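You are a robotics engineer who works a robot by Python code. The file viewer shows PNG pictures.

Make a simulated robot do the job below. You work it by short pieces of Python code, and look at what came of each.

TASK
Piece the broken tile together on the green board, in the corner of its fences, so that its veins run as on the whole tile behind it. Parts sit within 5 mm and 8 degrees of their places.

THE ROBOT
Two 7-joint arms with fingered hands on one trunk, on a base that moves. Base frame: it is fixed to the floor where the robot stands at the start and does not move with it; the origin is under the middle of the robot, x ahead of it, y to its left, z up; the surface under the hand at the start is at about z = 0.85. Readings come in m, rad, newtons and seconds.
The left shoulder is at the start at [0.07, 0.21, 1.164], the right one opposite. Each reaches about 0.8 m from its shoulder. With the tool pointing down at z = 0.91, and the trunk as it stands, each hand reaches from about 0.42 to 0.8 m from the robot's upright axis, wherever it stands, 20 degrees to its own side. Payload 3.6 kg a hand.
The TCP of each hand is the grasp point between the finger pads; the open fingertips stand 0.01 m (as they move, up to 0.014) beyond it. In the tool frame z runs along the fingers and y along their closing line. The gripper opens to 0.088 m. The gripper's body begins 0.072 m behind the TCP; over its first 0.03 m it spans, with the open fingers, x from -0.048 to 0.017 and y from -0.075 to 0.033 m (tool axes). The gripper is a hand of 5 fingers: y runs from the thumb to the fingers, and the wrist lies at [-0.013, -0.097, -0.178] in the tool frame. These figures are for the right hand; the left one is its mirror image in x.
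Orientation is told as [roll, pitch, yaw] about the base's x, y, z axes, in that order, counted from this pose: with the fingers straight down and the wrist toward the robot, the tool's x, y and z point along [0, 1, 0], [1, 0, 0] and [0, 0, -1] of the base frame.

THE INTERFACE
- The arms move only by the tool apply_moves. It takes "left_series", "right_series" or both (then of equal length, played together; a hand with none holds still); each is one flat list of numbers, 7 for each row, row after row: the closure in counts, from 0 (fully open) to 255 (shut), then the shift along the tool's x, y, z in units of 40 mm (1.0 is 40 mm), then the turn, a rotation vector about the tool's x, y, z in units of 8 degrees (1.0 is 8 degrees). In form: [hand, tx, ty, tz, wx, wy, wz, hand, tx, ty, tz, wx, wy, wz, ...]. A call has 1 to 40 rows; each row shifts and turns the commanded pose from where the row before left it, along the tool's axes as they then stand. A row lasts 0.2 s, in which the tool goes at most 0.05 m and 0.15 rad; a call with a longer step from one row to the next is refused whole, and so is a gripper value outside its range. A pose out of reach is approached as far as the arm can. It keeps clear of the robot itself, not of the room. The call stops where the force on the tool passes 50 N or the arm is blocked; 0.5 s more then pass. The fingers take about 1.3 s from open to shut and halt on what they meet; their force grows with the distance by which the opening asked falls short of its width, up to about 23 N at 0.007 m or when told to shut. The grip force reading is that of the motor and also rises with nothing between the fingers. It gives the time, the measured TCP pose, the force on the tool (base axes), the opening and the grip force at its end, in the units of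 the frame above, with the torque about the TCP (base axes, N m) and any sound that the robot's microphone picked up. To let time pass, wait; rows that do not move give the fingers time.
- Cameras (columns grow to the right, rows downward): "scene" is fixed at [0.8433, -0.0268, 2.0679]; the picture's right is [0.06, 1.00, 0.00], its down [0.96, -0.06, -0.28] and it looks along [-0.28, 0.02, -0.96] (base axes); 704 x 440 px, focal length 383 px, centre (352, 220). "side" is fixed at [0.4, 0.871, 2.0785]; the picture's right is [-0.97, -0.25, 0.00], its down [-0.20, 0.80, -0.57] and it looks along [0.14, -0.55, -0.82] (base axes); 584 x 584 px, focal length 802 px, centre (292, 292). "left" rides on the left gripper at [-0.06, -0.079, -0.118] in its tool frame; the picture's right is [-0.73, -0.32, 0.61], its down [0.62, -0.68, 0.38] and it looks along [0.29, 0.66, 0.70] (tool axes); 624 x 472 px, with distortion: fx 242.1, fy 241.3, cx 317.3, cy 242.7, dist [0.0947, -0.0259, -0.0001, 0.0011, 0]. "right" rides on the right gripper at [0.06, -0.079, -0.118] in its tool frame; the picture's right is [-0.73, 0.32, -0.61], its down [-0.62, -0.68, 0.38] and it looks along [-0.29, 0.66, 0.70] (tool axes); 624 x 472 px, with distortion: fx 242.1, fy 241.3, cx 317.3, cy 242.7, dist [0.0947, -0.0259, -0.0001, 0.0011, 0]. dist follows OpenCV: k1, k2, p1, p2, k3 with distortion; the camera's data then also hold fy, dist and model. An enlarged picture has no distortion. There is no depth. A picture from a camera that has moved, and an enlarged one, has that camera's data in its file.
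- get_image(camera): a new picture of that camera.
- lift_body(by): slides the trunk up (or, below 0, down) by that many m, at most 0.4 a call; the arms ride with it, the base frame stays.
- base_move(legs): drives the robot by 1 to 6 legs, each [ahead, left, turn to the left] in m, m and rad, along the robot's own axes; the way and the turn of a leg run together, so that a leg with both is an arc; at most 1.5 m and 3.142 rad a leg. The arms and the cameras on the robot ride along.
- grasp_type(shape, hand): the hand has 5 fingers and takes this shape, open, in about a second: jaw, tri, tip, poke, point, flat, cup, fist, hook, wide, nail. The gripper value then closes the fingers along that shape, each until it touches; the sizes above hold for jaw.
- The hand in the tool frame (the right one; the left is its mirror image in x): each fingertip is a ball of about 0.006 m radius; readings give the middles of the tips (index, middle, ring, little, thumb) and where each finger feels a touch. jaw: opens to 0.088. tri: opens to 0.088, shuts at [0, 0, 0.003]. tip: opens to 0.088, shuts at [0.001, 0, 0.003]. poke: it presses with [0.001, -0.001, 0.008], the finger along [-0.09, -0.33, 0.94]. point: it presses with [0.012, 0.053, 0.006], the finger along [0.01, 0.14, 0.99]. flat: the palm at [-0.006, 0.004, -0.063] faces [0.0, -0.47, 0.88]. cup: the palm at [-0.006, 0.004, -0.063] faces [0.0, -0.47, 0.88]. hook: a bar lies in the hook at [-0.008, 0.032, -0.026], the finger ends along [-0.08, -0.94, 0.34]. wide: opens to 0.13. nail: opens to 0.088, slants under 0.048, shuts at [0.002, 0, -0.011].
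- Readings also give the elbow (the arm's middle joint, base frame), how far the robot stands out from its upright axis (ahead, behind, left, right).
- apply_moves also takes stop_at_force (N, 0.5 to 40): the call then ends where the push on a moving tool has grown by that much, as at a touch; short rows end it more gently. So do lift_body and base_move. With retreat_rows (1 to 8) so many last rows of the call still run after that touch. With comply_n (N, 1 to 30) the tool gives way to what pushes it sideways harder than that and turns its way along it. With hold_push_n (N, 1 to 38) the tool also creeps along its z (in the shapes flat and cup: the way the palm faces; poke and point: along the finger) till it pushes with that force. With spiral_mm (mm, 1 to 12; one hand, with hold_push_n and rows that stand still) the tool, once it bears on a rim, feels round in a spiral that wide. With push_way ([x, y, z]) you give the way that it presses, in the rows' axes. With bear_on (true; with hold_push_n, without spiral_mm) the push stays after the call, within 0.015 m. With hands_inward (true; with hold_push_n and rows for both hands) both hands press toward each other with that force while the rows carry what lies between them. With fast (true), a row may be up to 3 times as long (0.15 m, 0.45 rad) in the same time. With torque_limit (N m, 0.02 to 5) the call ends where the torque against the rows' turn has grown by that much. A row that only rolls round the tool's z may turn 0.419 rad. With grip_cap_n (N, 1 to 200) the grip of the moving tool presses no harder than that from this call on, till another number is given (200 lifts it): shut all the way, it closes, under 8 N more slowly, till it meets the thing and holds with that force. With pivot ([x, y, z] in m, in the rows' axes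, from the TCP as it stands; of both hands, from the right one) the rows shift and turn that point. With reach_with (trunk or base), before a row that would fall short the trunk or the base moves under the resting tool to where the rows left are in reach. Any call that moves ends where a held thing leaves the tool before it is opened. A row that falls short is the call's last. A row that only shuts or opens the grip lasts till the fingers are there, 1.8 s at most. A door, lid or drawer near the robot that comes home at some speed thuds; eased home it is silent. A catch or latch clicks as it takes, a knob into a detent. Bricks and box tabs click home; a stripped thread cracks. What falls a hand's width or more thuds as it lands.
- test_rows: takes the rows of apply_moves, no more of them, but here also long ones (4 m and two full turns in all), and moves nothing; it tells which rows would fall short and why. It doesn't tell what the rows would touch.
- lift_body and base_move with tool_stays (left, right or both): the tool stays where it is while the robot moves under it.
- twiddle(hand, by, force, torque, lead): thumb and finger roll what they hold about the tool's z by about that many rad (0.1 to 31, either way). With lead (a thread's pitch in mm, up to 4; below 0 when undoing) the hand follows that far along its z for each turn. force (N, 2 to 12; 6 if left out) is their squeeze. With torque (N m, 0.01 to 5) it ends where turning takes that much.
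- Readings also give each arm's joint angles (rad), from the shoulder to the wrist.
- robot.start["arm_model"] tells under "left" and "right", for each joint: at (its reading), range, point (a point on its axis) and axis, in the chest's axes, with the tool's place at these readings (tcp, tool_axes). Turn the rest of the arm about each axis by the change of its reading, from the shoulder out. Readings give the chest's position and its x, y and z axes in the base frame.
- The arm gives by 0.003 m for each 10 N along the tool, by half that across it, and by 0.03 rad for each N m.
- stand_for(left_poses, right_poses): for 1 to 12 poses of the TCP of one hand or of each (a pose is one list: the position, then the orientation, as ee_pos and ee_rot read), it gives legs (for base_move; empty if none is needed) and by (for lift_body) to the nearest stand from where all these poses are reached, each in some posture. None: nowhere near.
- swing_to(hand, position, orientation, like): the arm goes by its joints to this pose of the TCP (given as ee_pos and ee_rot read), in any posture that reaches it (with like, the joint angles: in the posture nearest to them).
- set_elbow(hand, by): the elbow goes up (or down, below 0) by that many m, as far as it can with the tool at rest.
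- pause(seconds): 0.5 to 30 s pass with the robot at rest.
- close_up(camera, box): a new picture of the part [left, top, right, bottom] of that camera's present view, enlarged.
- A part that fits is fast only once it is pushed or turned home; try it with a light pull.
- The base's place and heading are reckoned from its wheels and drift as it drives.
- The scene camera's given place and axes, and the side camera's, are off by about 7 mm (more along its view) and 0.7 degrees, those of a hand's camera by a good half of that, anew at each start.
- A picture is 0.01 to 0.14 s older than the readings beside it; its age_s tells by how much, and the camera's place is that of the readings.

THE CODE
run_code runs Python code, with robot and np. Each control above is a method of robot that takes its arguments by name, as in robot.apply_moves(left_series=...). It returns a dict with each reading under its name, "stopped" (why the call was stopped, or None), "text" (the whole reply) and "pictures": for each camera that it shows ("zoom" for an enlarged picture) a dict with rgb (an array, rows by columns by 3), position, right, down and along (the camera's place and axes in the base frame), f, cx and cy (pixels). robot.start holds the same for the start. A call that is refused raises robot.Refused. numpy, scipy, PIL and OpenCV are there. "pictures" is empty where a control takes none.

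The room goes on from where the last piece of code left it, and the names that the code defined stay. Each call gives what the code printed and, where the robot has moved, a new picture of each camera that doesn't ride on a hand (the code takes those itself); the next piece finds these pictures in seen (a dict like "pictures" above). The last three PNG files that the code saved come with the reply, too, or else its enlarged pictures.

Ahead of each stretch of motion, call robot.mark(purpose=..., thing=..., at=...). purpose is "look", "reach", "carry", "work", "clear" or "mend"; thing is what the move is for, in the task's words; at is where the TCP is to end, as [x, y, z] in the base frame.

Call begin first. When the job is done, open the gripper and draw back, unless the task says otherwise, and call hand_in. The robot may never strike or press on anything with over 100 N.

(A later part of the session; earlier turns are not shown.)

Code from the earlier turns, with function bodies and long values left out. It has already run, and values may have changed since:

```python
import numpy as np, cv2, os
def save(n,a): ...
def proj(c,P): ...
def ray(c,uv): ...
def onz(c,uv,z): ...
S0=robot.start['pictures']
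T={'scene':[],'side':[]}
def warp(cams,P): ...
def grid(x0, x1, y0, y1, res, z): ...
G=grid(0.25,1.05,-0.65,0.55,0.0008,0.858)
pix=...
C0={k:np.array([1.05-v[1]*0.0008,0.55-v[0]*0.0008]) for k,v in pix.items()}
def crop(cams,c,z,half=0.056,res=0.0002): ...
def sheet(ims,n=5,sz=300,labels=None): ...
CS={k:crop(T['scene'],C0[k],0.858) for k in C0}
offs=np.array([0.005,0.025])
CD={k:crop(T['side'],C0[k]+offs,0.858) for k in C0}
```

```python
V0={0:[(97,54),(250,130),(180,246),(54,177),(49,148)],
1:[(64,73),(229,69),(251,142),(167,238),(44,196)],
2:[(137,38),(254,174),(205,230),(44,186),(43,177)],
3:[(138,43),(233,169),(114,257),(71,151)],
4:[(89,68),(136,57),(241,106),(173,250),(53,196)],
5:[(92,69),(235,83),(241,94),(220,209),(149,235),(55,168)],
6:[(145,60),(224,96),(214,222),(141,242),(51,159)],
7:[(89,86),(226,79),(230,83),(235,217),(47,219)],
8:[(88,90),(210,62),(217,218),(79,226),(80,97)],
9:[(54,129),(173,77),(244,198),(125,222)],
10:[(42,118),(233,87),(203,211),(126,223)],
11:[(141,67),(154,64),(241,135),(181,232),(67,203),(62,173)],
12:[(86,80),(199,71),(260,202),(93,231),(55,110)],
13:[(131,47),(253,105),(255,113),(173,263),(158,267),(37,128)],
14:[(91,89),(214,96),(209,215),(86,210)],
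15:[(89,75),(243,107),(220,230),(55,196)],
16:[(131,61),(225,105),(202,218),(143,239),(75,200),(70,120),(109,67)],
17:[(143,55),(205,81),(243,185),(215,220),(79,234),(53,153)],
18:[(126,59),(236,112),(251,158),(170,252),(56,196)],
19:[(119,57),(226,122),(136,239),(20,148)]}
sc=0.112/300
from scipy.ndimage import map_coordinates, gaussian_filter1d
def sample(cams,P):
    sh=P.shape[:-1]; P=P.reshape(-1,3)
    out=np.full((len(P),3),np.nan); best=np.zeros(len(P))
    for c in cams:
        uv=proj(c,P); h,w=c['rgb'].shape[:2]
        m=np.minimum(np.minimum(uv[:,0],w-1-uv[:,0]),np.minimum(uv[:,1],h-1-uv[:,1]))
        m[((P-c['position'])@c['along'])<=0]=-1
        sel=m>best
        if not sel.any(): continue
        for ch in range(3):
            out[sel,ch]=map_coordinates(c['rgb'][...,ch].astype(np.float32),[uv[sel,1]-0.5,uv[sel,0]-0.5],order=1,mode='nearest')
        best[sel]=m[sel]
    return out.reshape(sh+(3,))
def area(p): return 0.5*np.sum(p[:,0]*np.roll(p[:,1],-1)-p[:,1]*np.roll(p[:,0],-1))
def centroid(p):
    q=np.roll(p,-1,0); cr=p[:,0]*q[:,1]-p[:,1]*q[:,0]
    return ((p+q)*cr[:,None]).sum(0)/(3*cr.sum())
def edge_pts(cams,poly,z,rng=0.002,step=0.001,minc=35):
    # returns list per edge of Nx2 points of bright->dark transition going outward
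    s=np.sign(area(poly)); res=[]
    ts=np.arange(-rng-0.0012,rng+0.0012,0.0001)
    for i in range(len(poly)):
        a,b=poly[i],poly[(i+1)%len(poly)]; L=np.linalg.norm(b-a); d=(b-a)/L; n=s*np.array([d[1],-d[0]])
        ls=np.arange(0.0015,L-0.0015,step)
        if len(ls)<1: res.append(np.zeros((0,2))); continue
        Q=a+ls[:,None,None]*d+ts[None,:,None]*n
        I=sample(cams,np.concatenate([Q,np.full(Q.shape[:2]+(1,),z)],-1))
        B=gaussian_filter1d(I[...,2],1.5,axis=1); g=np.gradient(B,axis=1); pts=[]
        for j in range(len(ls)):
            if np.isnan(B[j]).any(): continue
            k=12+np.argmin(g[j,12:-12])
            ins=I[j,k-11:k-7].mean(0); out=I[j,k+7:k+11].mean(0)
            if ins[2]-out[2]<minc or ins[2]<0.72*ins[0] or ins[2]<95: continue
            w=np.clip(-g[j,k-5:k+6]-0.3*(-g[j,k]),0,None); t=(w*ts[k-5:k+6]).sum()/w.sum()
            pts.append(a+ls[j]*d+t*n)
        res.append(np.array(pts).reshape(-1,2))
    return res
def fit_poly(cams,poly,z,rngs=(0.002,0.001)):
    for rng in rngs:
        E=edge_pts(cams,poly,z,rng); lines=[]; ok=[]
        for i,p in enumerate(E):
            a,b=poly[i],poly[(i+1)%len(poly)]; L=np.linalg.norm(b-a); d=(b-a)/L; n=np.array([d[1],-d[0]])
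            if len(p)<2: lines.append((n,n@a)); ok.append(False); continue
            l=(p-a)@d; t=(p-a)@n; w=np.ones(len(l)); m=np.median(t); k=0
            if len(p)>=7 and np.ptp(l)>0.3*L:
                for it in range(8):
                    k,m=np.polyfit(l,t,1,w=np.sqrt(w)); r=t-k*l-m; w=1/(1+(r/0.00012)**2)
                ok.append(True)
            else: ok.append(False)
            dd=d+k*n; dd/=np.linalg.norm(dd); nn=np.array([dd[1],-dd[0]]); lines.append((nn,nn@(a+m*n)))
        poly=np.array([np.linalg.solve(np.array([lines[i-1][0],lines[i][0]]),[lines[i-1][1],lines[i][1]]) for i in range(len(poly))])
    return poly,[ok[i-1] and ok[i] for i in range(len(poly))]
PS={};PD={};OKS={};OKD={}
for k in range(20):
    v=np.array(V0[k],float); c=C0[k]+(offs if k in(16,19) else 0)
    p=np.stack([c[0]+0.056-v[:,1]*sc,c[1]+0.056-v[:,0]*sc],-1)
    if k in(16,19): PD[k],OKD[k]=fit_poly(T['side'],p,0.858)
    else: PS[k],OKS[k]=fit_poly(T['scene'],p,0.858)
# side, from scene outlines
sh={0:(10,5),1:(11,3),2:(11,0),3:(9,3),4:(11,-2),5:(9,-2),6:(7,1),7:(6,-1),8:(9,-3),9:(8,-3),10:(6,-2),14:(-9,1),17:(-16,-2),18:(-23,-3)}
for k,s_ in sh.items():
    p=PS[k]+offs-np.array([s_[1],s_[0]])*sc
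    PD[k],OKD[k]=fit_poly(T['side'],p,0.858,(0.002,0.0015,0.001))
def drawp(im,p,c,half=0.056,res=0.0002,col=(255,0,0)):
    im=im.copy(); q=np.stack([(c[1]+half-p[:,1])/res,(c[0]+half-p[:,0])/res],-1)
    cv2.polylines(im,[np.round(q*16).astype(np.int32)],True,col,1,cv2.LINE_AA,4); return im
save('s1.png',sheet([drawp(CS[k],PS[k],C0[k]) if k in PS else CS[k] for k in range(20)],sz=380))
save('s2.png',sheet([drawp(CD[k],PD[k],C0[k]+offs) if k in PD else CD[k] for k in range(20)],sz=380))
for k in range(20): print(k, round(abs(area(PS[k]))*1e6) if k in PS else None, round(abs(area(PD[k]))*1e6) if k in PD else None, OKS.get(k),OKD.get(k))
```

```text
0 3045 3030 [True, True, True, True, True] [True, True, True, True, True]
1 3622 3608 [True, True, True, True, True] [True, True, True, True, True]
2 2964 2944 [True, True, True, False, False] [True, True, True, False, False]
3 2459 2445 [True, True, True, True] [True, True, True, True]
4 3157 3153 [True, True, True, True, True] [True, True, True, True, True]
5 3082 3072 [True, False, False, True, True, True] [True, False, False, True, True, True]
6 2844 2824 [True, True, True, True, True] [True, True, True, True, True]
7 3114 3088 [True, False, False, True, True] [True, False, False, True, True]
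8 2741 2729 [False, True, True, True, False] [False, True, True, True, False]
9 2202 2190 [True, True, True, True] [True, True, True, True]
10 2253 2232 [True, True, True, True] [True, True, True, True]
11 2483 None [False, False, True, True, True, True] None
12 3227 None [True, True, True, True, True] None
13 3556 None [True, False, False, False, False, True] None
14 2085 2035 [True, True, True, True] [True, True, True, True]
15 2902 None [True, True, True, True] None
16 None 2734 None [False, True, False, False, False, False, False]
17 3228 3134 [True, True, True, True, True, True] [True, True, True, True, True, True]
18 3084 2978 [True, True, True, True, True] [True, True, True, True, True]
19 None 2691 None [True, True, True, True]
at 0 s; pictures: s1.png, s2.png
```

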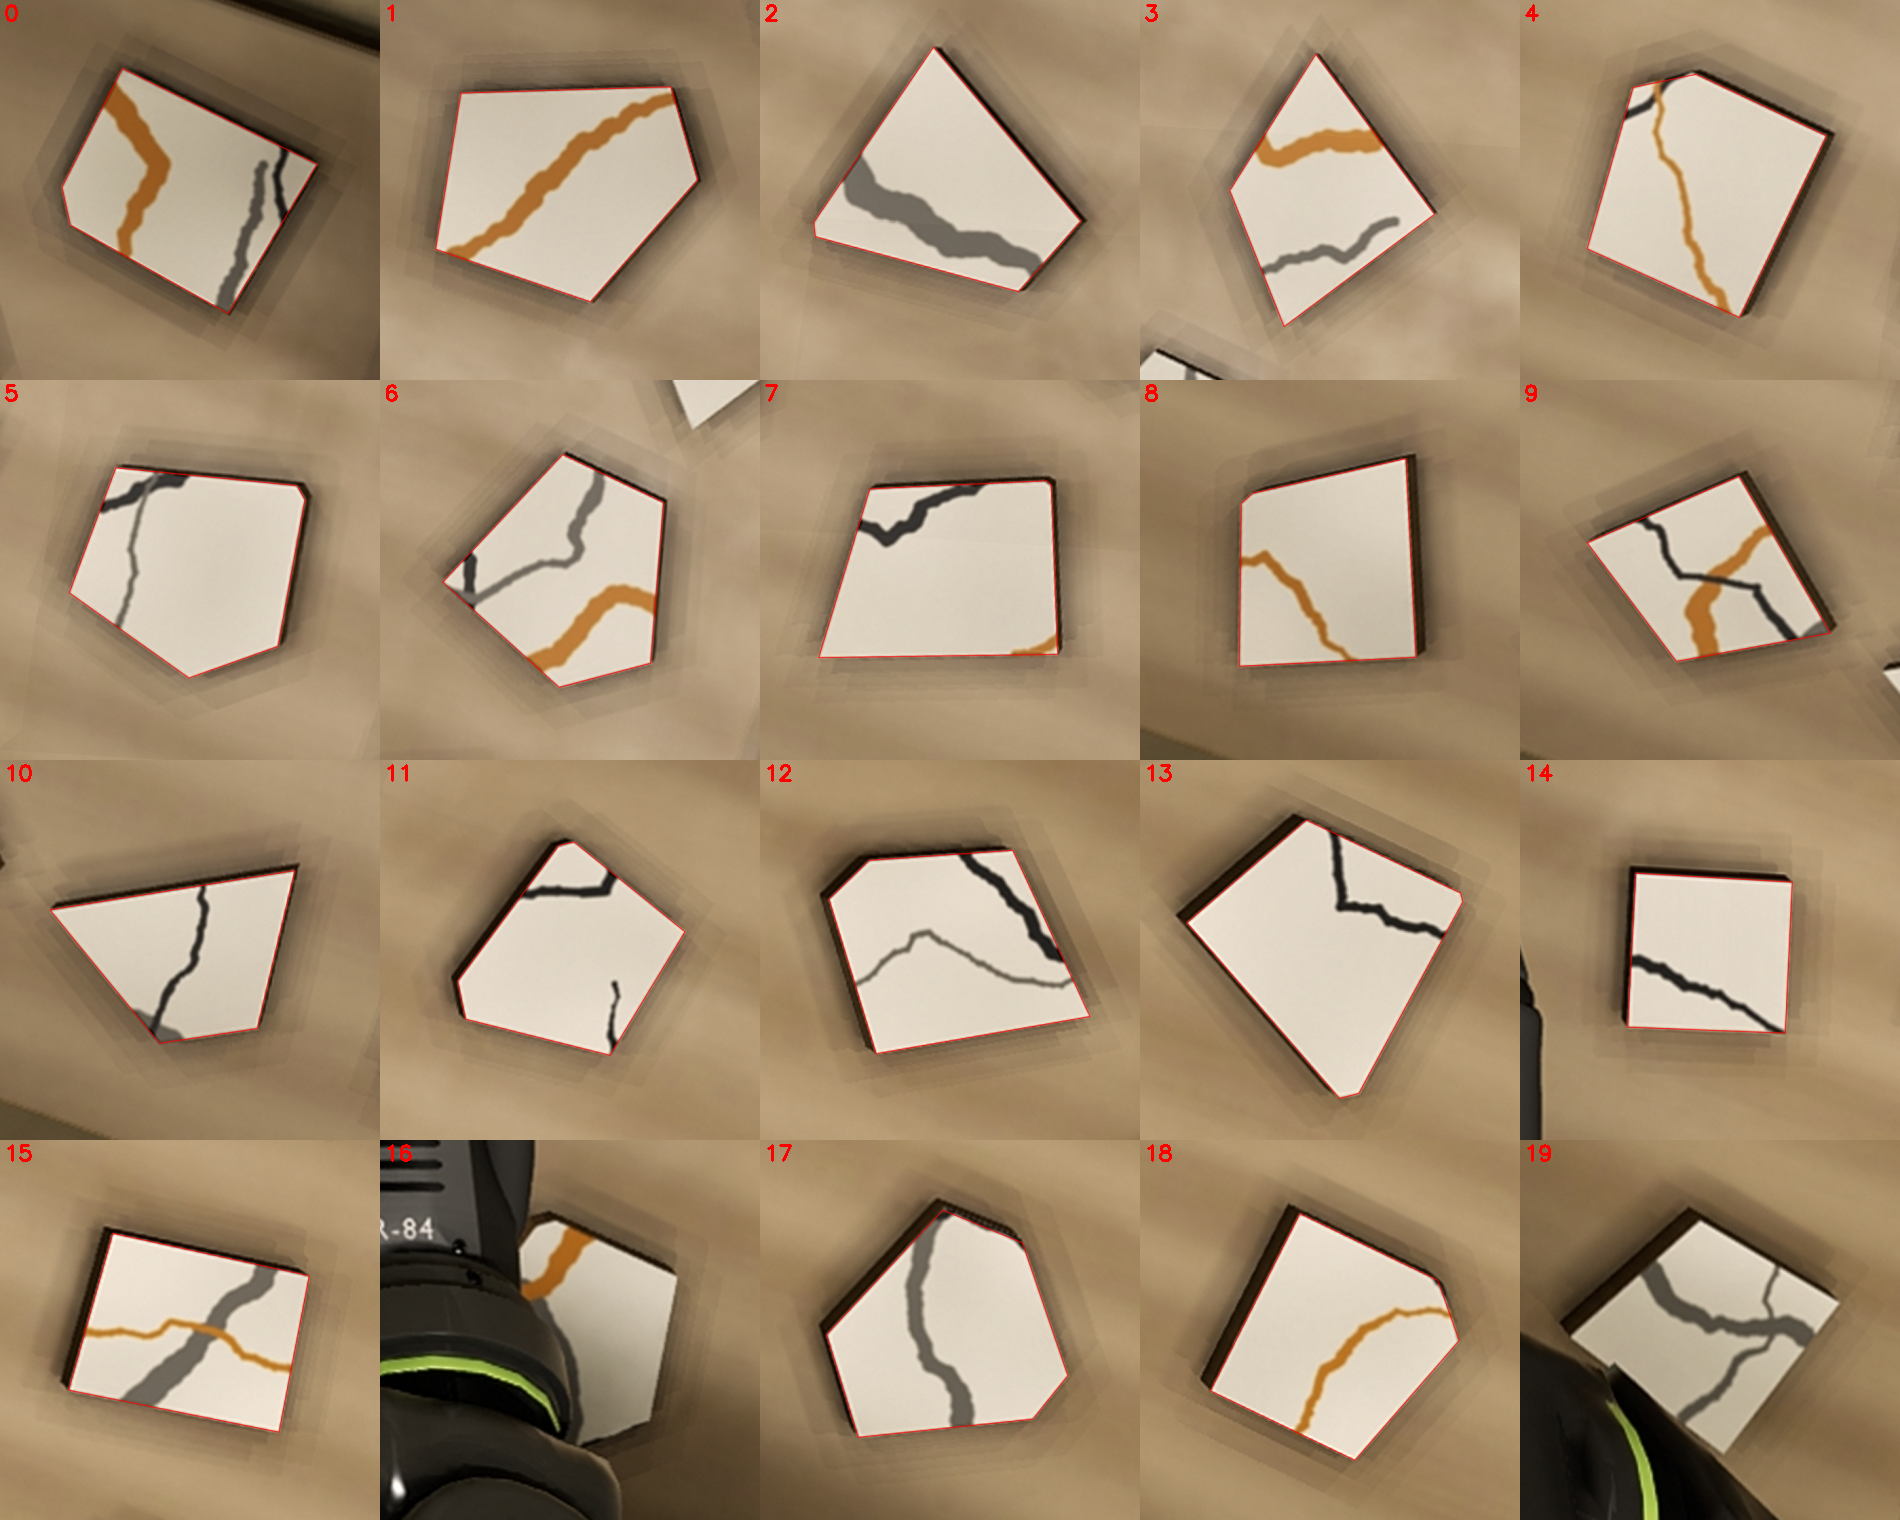

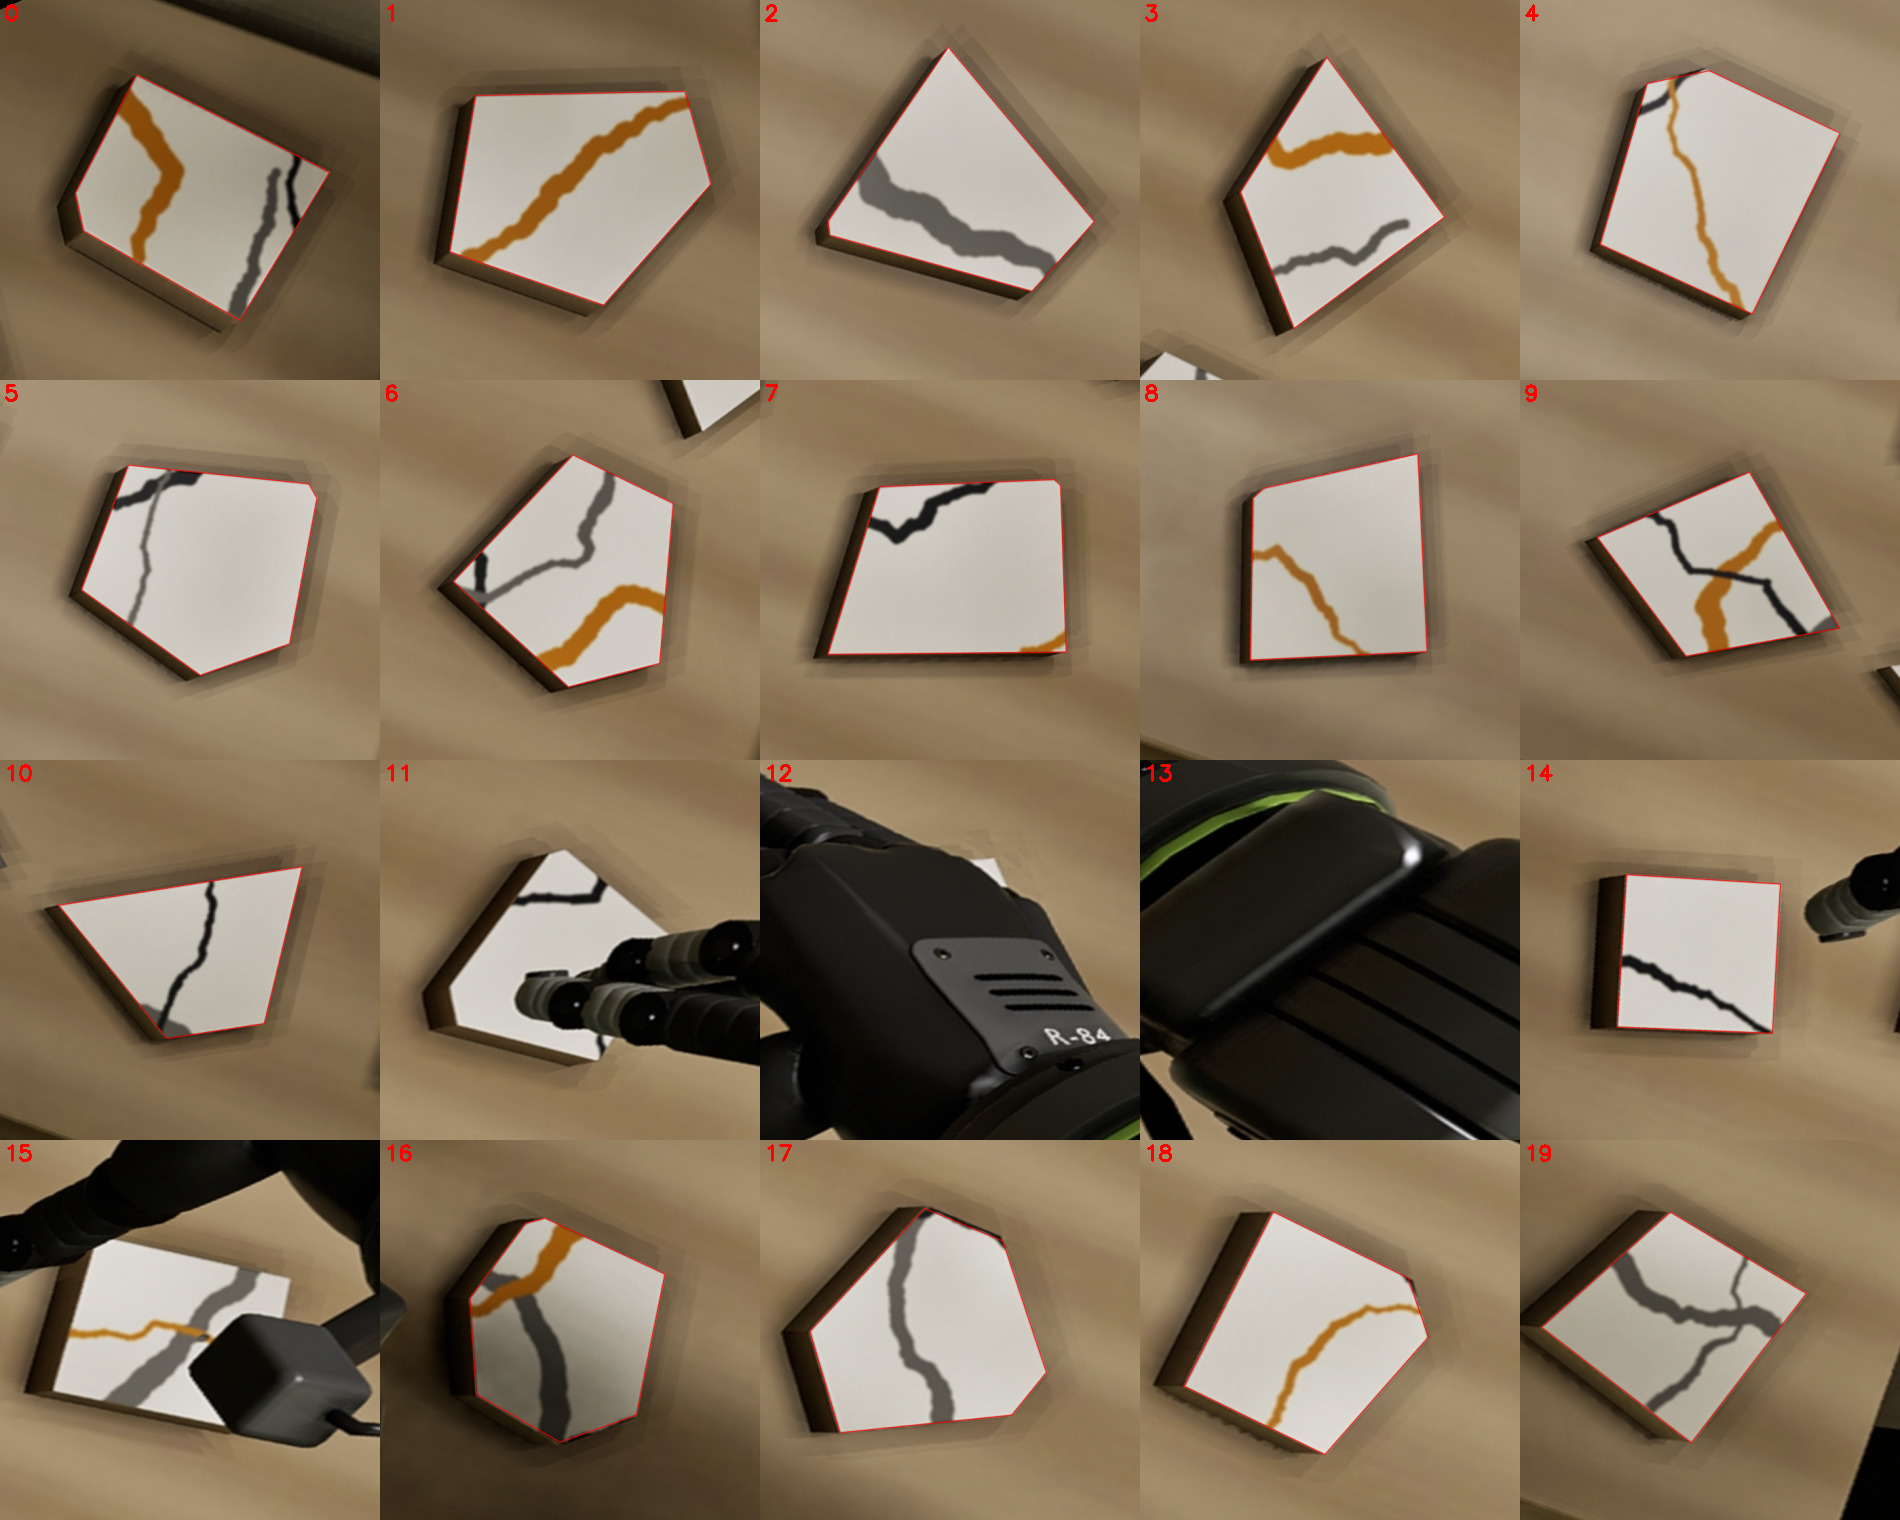

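```python
DIM={'scene':(704,440),'side':(584,584),'left':(624,472),'right':(624,472)}
def zoom_at(cam,base,P,fac=6):
    W,H=DIM[cam]; w=int(np.ceil(W/fac)); h=int(np.ceil(H/fac))
    u,v=proj(base,P)
    x0=int(np.clip(round(u-w/2),0,W-w)); y0=int(np.clip(round(v-h/2),0,H-h))
    return robot.close_up(camera=cam,box=[x0,y0,x0+w,y0+h])['pictures']['zoom']
def P3(p,z): 
    p=np.asarray(p,float); return np.concatenate([p,np.full(p.shape[:-1]+(1,),z)],-1)
HL={};HR={}
for k in [0,1,2,3,4,5,6,7,9,10]:
    HL[k]=zoom_at('left',S0['left'],P3(C0[k]+offs/2,0.858),5)
for k in [1,3,6,14,15,12]:
    HR[k]=zoom_at('right',S0['right'],P3(C0[k]+offs/2,0.858),4)
print({a:b for a,b in HL[5].items() if a!='rgb'})
ims=[drawp(crop([HL[k]],C0[k],0.858),PS[k],C0[k]) for k in HL]+[drawp(crop([HR[k]],C0[k],0.858),PS[k],C0[k]) for k in HR]
save('s1.png',sheet(ims,labels=list(HL)+list(HR)))
save('s2.png',HR[14]['rgb'])
save('s3.png',HL[7]['rgb'])
```

```text
{'position': array([0.4246, 0.2073, 1.292 ]), 'right': array([-0.3239, -0.7256, -0.6072]), 'down': array([-0.6817,  0.624 , -0.3821]), 'along': array([ 0.6561,  0.2902, -0.6966]), 'f': 1202.7, 'cx': 29.6, 'cy': 147.9, 'age_s': 0.023}
at 0 s; pictures: s1.png, s2.png, s3.png
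```

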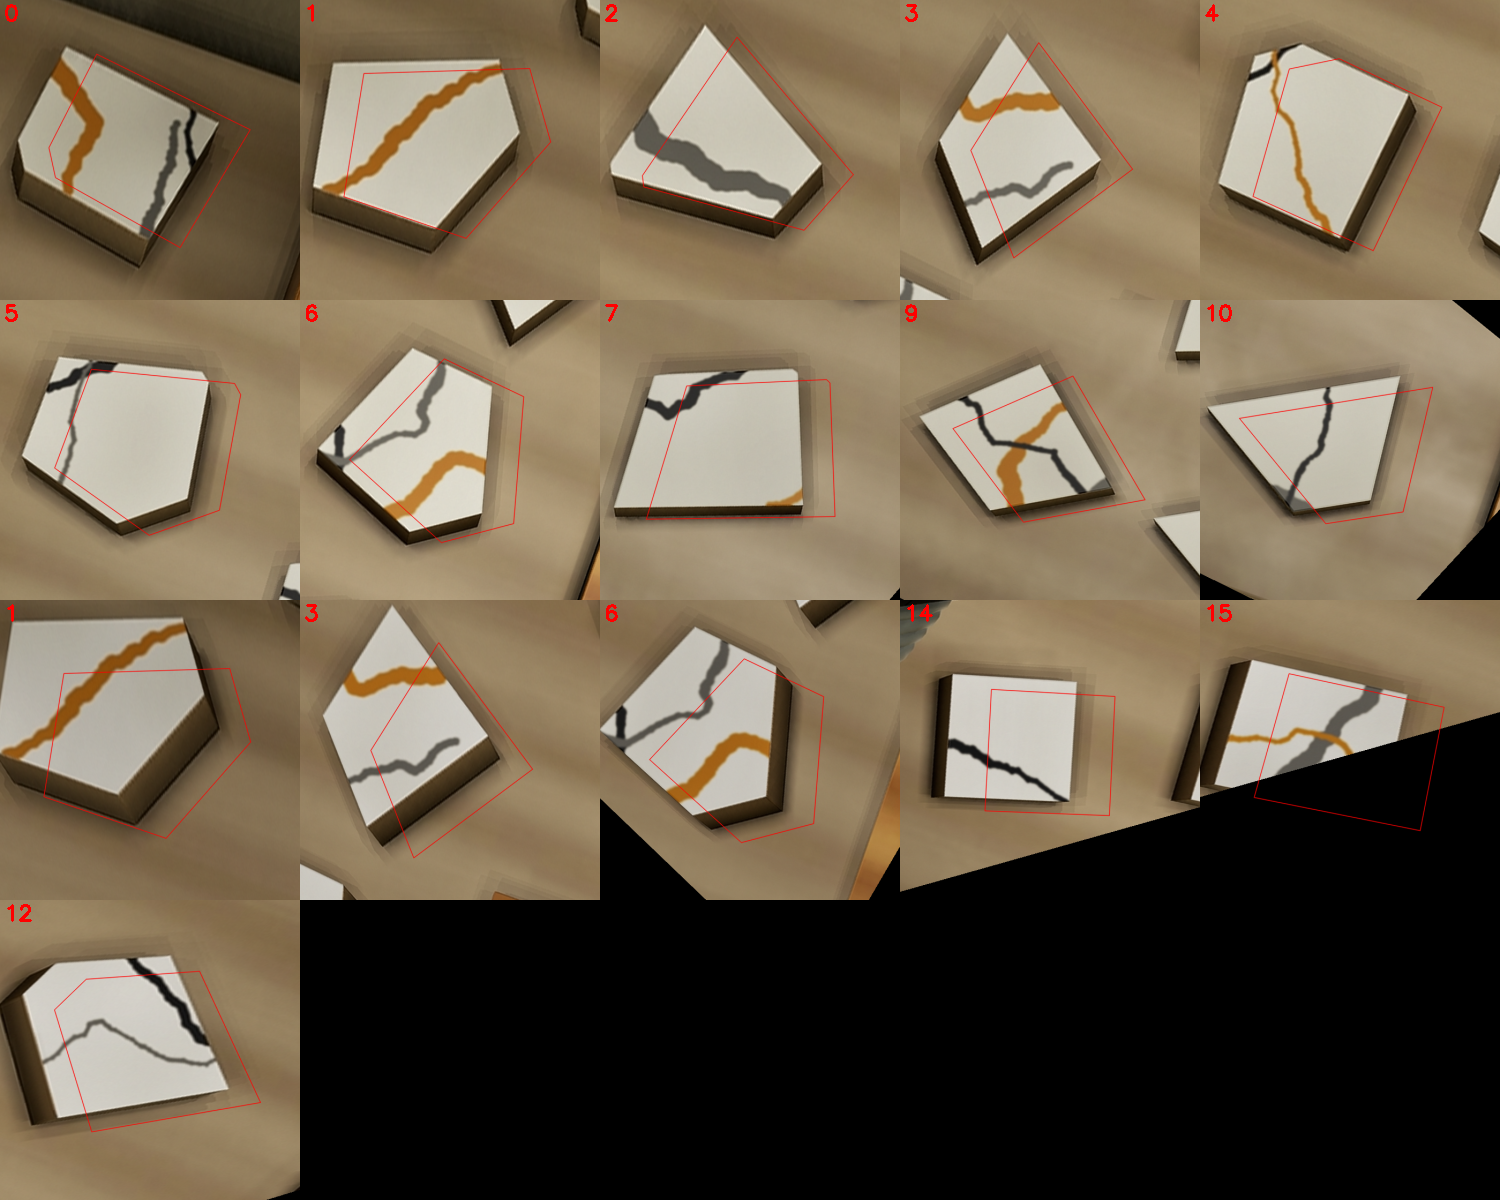

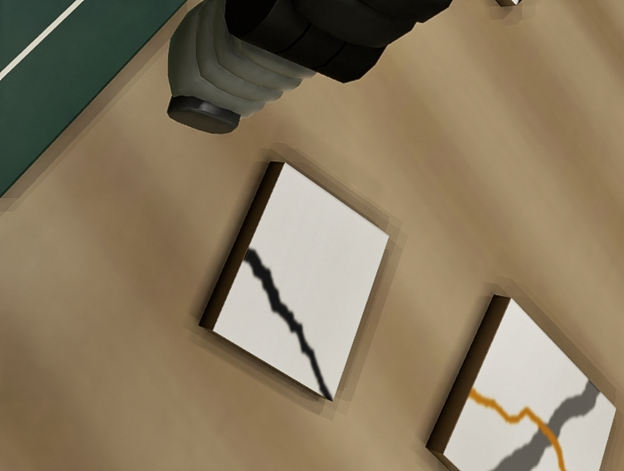

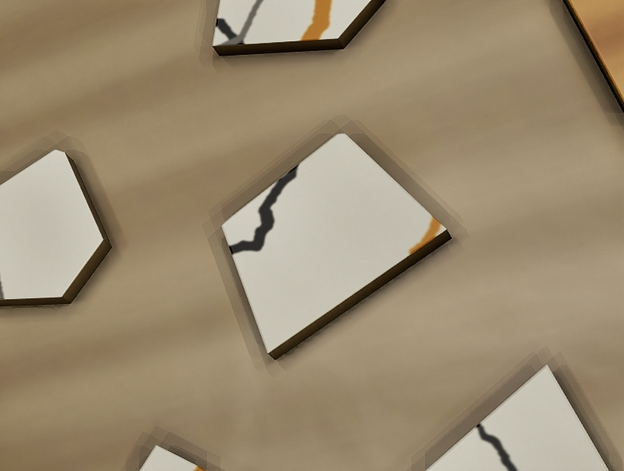

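```python
from scipy.spatial.transform import Rotation as Rot
from scipy.optimize import least_squares
R0=np.array([[0,1,0],[1,0,0],[0,0,-1.]]).T
def Rtool(rpy): return Rot.from_euler('xyz',rpy).as_matrix()@R0
def camR(c):
    M=np.stack([c['right'],c['down'],c['along']],1); U,_,Vt=np.linalg.svd(M); return U@Vt
def corr(c,x):
    # x: shift (camera axes), rotvec (camera axes)
    R=camR(c); d=dict(c); d['position']=c['position']+R@x[:3]; R2=R@Rot.from_rotvec(x[3:]).as_matrix()
    d['right'],d['down'],d['along']=R2.T; return d
def best_shift(cams,poly,z,rng=0.025,res=0.0005):
    c=centroid(poly); half=0.05+rng
    im=warp(cams,grid(c[0]-half,c[0]+half-1e-9,c[1]-half,c[1]+half-1e-9,res,z)).astype(np.float32)
    w=np.clip((im[...,2]/(im[...,0]+1)-0.7)/0.1,0,1)*np.clip((im[...,2]-80)/40,0,1)
    n=int(round(0.1/res)); q=np.stack([(c[1]+0.05-poly[:,1])/res,(c[0]+0.05-poly[:,0])/res],-1)
    m=np.zeros((n,n),np.uint8); cv2.fillPoly(m,[np.round(q*16).astype(np.int32)],1,8,4)
    t=m.astype(np.float32)*2-cv2.dilate(m,np.ones((9,9),np.uint8))
    r=cv2.matchTemplate(w.astype(np.float32),t,cv2.TM_CCORR); i,j=np.unravel_index(r.argmax(),r.shape)
    return np.array([rng-i*res,rng-j*res])
OBS=[]  # (camname, raw cam, piece, vertex, normalized xy)
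def addobs(name,raw,used,k,poly,ok,z):
    for i in range(len(poly)):
        if ok[i]:
            d=(P3(poly[i],z)-used['position'])@camR(used)
            OBS.append((name,raw,k,i,d[:2]/d[2]))
def bare(c): return {a:b for a,b in c.items() if a!='rgb'}
for k in PS: addobs('scene',bare(S0['scene']),S0['scene'],k,PS[k],OKS[k],0.858)
for k in PD: addobs('side',bare(S0['side']),S0['side'],k,PD[k],OKD[k],0.858)
ims=[]
for nm,H in (('left',HL),('right',HR)):
    for k in H:
        if nm=='right' and k==15: continue
        p=PS[k]+best_shift([H[k]],PS[k],0.858)
        p,ok=fit_poly([H[k]],p,0.858,(0.002,0.0015,0.001))
        addobs(nm,bare(H[k]),H[k],k,p,ok,0.858)
        ims.append(drawp(crop([H[k]],centroid(p),0.858),p,centroid(p)))
save('s1.png',sheet(ims))
NAMES=['scene','side','left','right']
def BA(OBS,zprior=(0.858,0.02),verbose=True):
    keys=sorted({(o[2],o[3]) for o in OBS}); idx={k:i for i,k in enumerate(keys)}
    X0=np.array([(PS[k][i] if k in PS else PD[k][i]) for k,i in keys])
    ci=np.array([NAMES.index(o[0]) for o in OBS]); pi=np.array([idx[(o[2],o[3])] for o in OBS])
    Rs=np.array([camR(o[1]) for o in OBS]); ps=np.array([o[1]['position'] for o in OBS]); uv=np.array([o[4] for o in OBS])
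    sig=np.array([0.00012,0.00008,0.0005,0.0005])[ci]
    pr=np.array([[.005,.005,.009]+[np.radians(.5)]*3]*2+[[.003]*3+[np.radians(.3)]*3]*2)
    def f(x):
        cx=x[:24].reshape(4,6); P=P3(x[25:].reshape(-1,2),x[24])[pi]
        d=np.einsum('ni,nij->nj',P-ps,Rs)-cx[ci,:3]
        d=np.einsum('ni,nij->nj',d,Rot.from_rotvec(cx[:,3:]).as_matrix()[ci])
        return np.concatenate([((d[:,:2]/d[:,2:]-uv)/sig[:,None]).ravel(),(cx/pr).ravel(),[(x[24]-zprior[0])/zprior[1]]])
    s=least_squares(f,np.concatenate([np.zeros(24),[0.858],X0.ravel()]),loss='soft_l1',f_scale=2,x_scale=0.001)
    cov=np.linalg.inv(s.jac.T@s.jac)
    r=f(s.x)[:2*len(OBS)].reshape(-1,2)
    if verbose:
        for j,n in enumerate(NAMES): print(n,np.round(s.x[6*j:6*j+3]*1000,1),np.round(np.degrees(s.x[6*j+3:6*j+6]),2),'rms',np.sqrt((r[ci==j]**2).mean()).round(2))
        print('z',s.x[24],'sd',np.sqrt(np.diag(cov))[24:27])
    return {n:s.x[6*j:6*j+6] for j,n in enumerate(NAMES)},s.x[24]
CX,ZT=BA(OBS)
```

```text
scene [ 1.9 -1.6  3.7] [-0.18  0.56  0.11] rms 0.25
side [ 1.1 -4.6  0.2] [ 0.17  0.12 -0.1 ] rms 0.24
left [-2.5  1.4  0.2] [ 0.18  0.17 -0.05] rms 0.16
right [0.9 1.3 2.1] [-0.3  -0.48 -0.28] rms 0.14
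z 0.8604370932163355 sd [0.00322454 0.00355226 0.00248874]
at 0 s; pictures: s1.png
```

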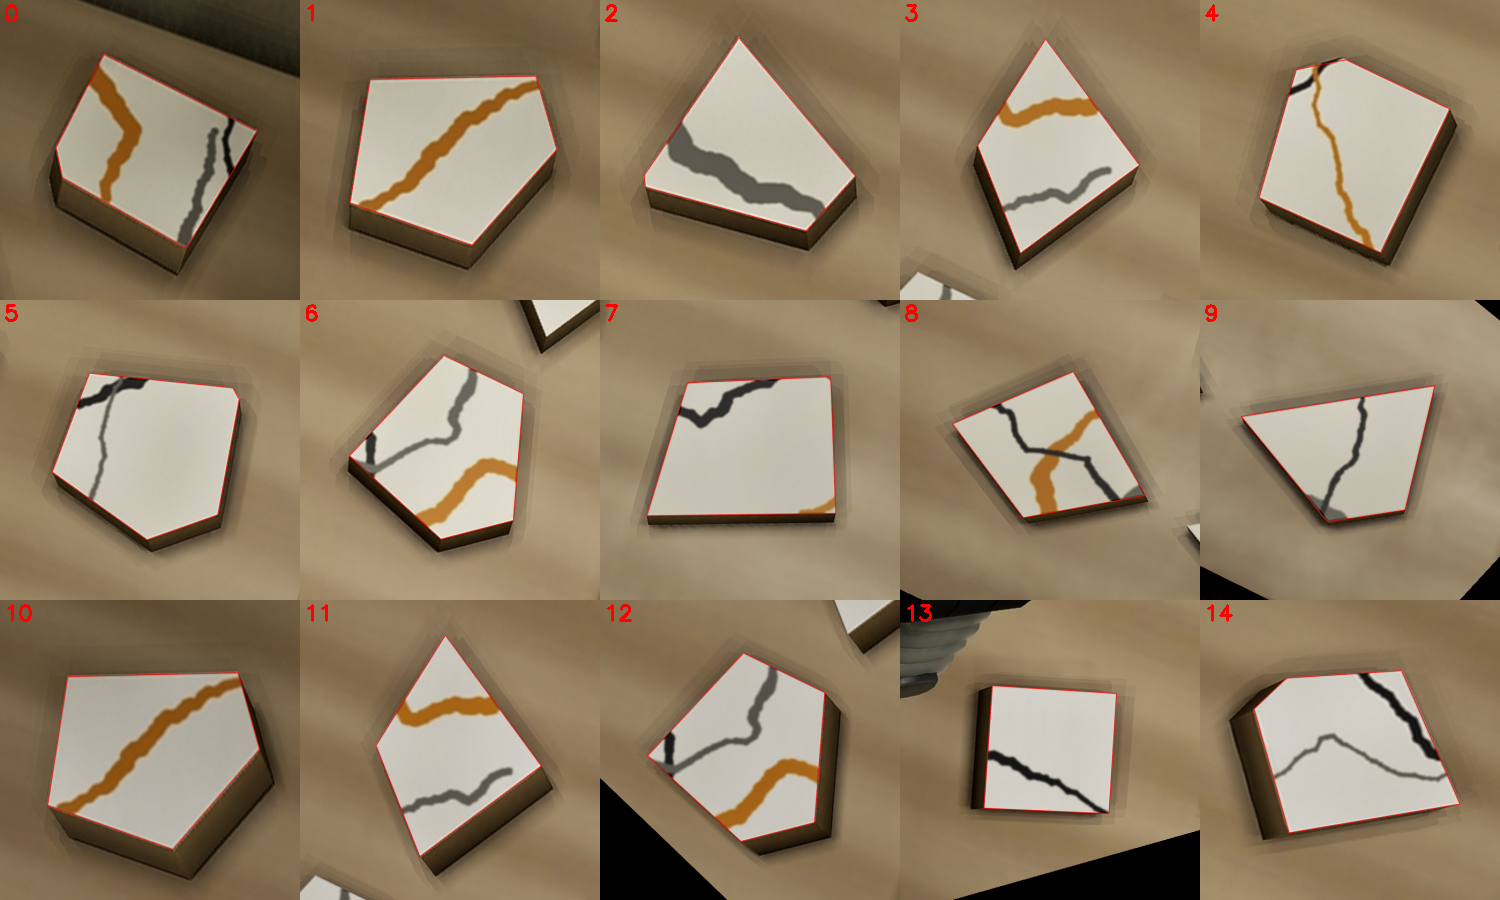

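```python
def cc(name,cams): return [corr(c,CX[name]) for c in cams]
TS=cc('scene',T['scene']); TD=cc('side',T['side'])
def remap_poly(p,raw,name,z0,z1):
    c2=corr(raw,CX[name]); return onz(c2,proj(raw,P3(p,z0)),z1)[:,:2]
POLY={}
for k in range(20):
    a=remap_poly(PS[k],S0['scene'],'scene',0.858,ZT) if k in PS else None
    b=remap_poly(PD[k],S0['side'],'side',0.858,ZT) if k in PD else None
    POLY[k]=a if b is None else b if a is None else (a+b)/2
    if a is not None and b is not None: print(k,np.abs(a-b).max().round(4),end='; ')
print(sum(abs(area(p)) for p in POLY.values()))
G=grid(0.36,0.76,-0.28,0.17,0.0003,0.855)
save('s1.png',warp(TS,G)); save('s2.png',warp(TD,G))
zc=zoom_at('right',S0['right'],[0.695,0.045,0.858],5); save('s3.png',zc['rgb'])
```

```text
0 0.0002; 1 0.0002; 2 0.0001; 3 0.0003; 4 0.0001; 5 0.0002; 6 0.0002; 7 0.0006; 8 0.0002; 9 0.0001; 10 0.0001; 14 0.0002; 17 0.0002; 18 0.0002; 0.05702469866638615
at 0 s; pictures: s1.png, s2.png, s3.png
```

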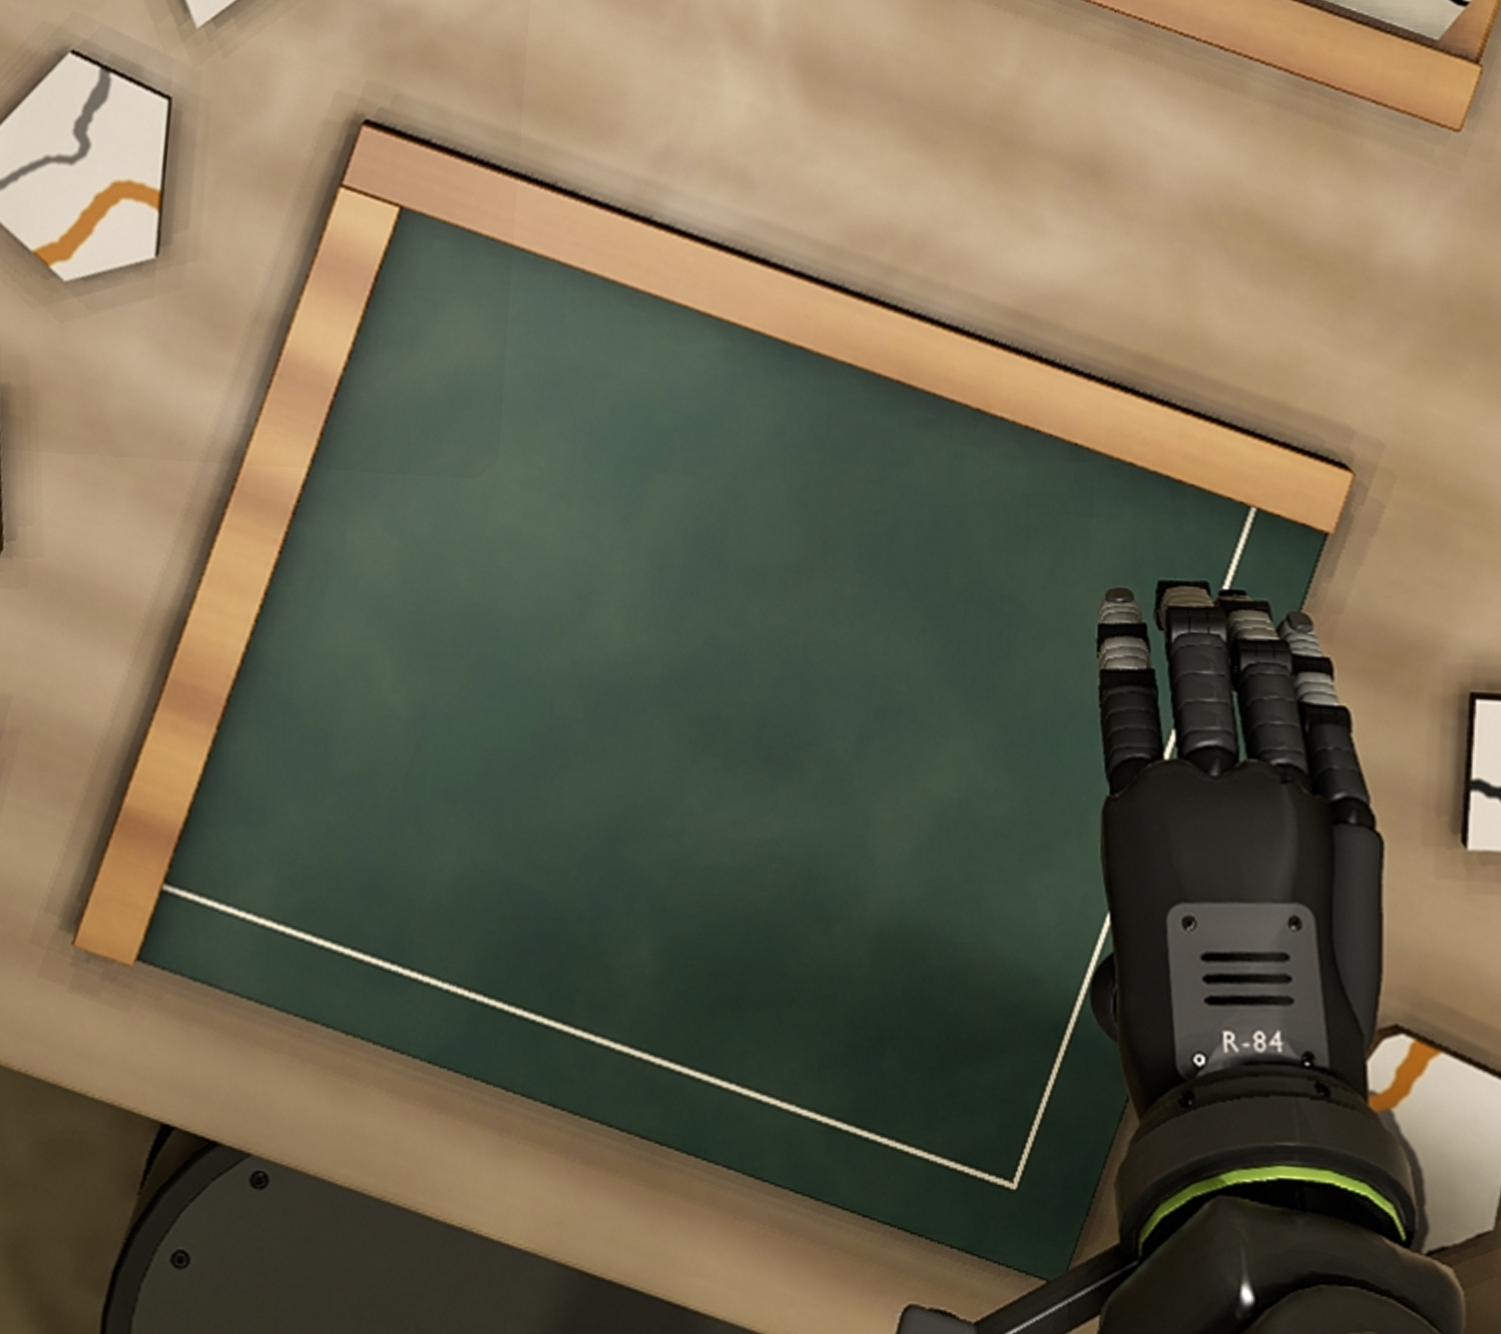

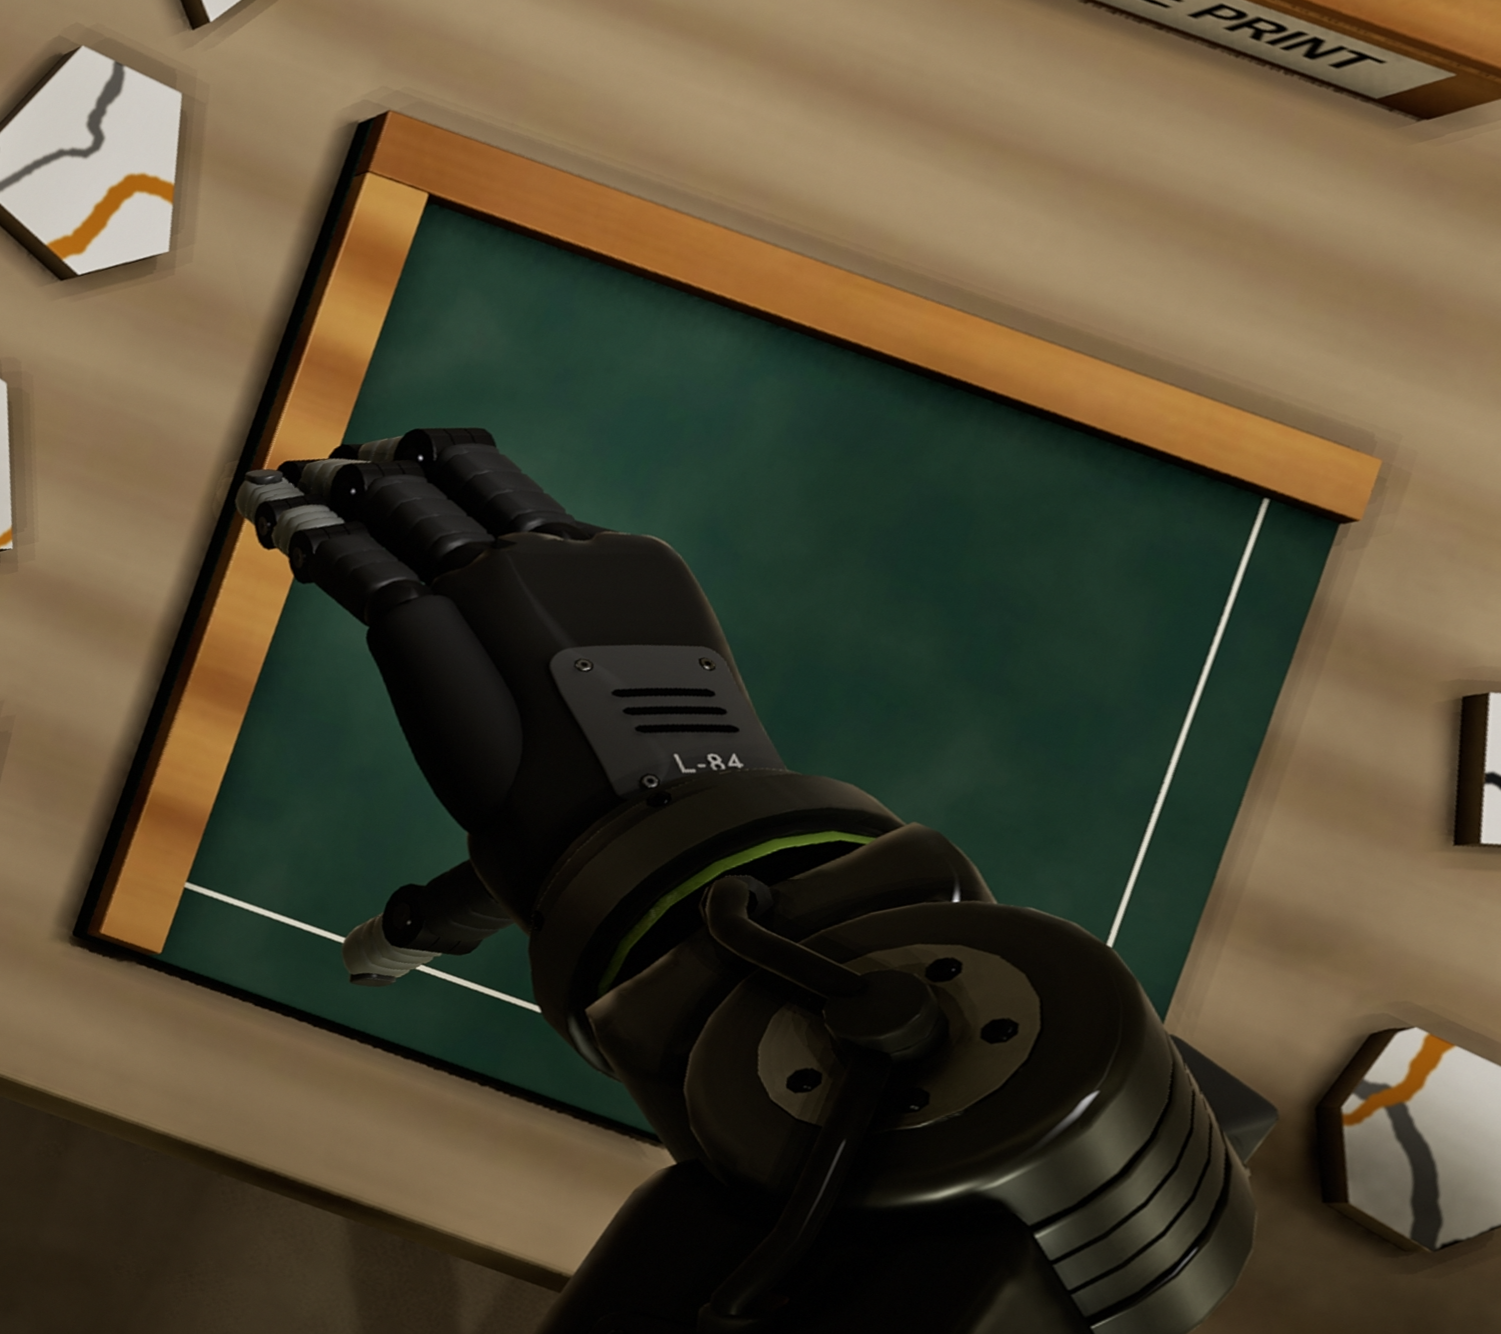

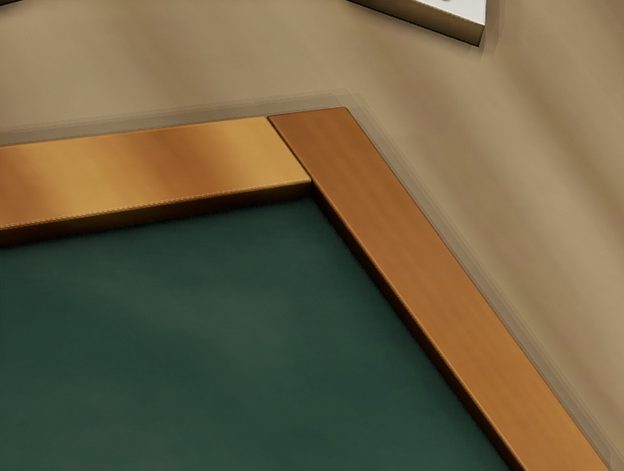

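```python
def tri(pa,ca,pb,cb):
    A=np.zeros((3,3));b=np.zeros(3)
    for p,c in((pa,ca),(pb,cb)):
        d=p-c; d/=np.linalg.norm(d); M=np.eye(3)-np.outer(d,d); A+=M; b+=M@c
    return np.linalg.solve(A,b)
g=lambda u,v: np.array([0.76-v*0.0003,0.17-u*0.0003,0.855])
cs,cd=TS[0]['position'],TD[0]['position']
for a,b in [((399,208),(428,196)),((365,124),(387,112)),((74,944),(100,933)),((134,965),(161,953)),((1354,474),(1383,462)),((1330,533),(1359,521))]:
    print(tri(g(*a),cs,g(*b),cd).round(4))
def line_scan(cams,a,b,z,kind,rng=0.004,n=40,ch=0):
    a=np.array(a);b=np.array(b); d=(b-a)/np.linalg.norm(b-a); nn=np.array([d[1],-d[0]]); ts=np.arange(-rng,rng,0.0001); out=[]
    for s in np.linspace(0,1,n):
        q=a+s*(b-a); I=sample(cams,P3(q+ts[:,None]*nn,z))[:,ch]
        if np.isnan(I).any(): continue
        I=gaussian_filter1d(I,1.5)
        if kind=='peak':
            w=np.clip(I-(I.max()+np.median(I))/2,0,None)
        else:
            gI=np.gradient(I)*(1 if kind=='up' else -1); w=np.clip(gI-0.5*gI.max(),0,None)
        out.append(q+nn*(w@ts)/w.sum())
    return np.array(out)
# white lines: height by agreement of the two cameras
for z in(0.855,0.857,0.859):
    a=line_scan(TS,g(1252,515)[:2],g(1232,572)[:2],z,'peak',0.006); b=line_scan(TD,g(1252,515)[:2],g(1232,572)[:2],z,'peak',0.006)
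    print(z,(a-b).mean(0))
# thickness from side faces
for k,cams,name in [(14,TD,'side'),(17,TD,'side'),(18,TD,'side'),(1,cc('right',[HR[1]]),'r'),(0,cc('left',[HL[0]]),'l'),(1,cc('left',[HL[1]]),'l')]:
    p=POLY[k]; c=cams[0]['position']; s=np.sign(area(p)); best=None
    for i in range(len(p)):
        a,b=p[i],p[(i+1)%len(p)]; d=(b-a); n=s*np.array([d[1],-d[0]]); sc_=n@(c[:2]-a)
        if best is None or sc_>best[0]: best=(sc_,a,b)
    _,a,b=best; zs=np.arange(0.002,0.014,0.0001)
    I=np.mean([sample(cams,np.array([[*(a+(b-a)*t),ZT-h] for h in zs]))[:,0] for t in np.linspace(.2,.8,20)],0)
    print(k,name,zs[np.argmax(np.gradient(I))])
```

```text
[0.6987 0.0495 0.8664]
[0.7238 0.0599 0.8642]
[0.4796 0.1462 0.8653]
[0.4736 0.1283 0.8658]
[ 0.6196 -0.2344  0.8664]
[ 0.6021 -0.2272  0.8664]
0.855 [0.00088754 0.00252949]
0.857 [0.00051379 0.0014643 ]
0.859 [0.0001403  0.00039985]
14 side 0.008699999999999989
17 side 0.00859999999999999
18 side 0.00859999999999999
1 r 0.008899999999999988
0 l 0.008899999999999988
1 l 0.008799999999999988
at 0 s; pictures: none, as the robot has not moved
```

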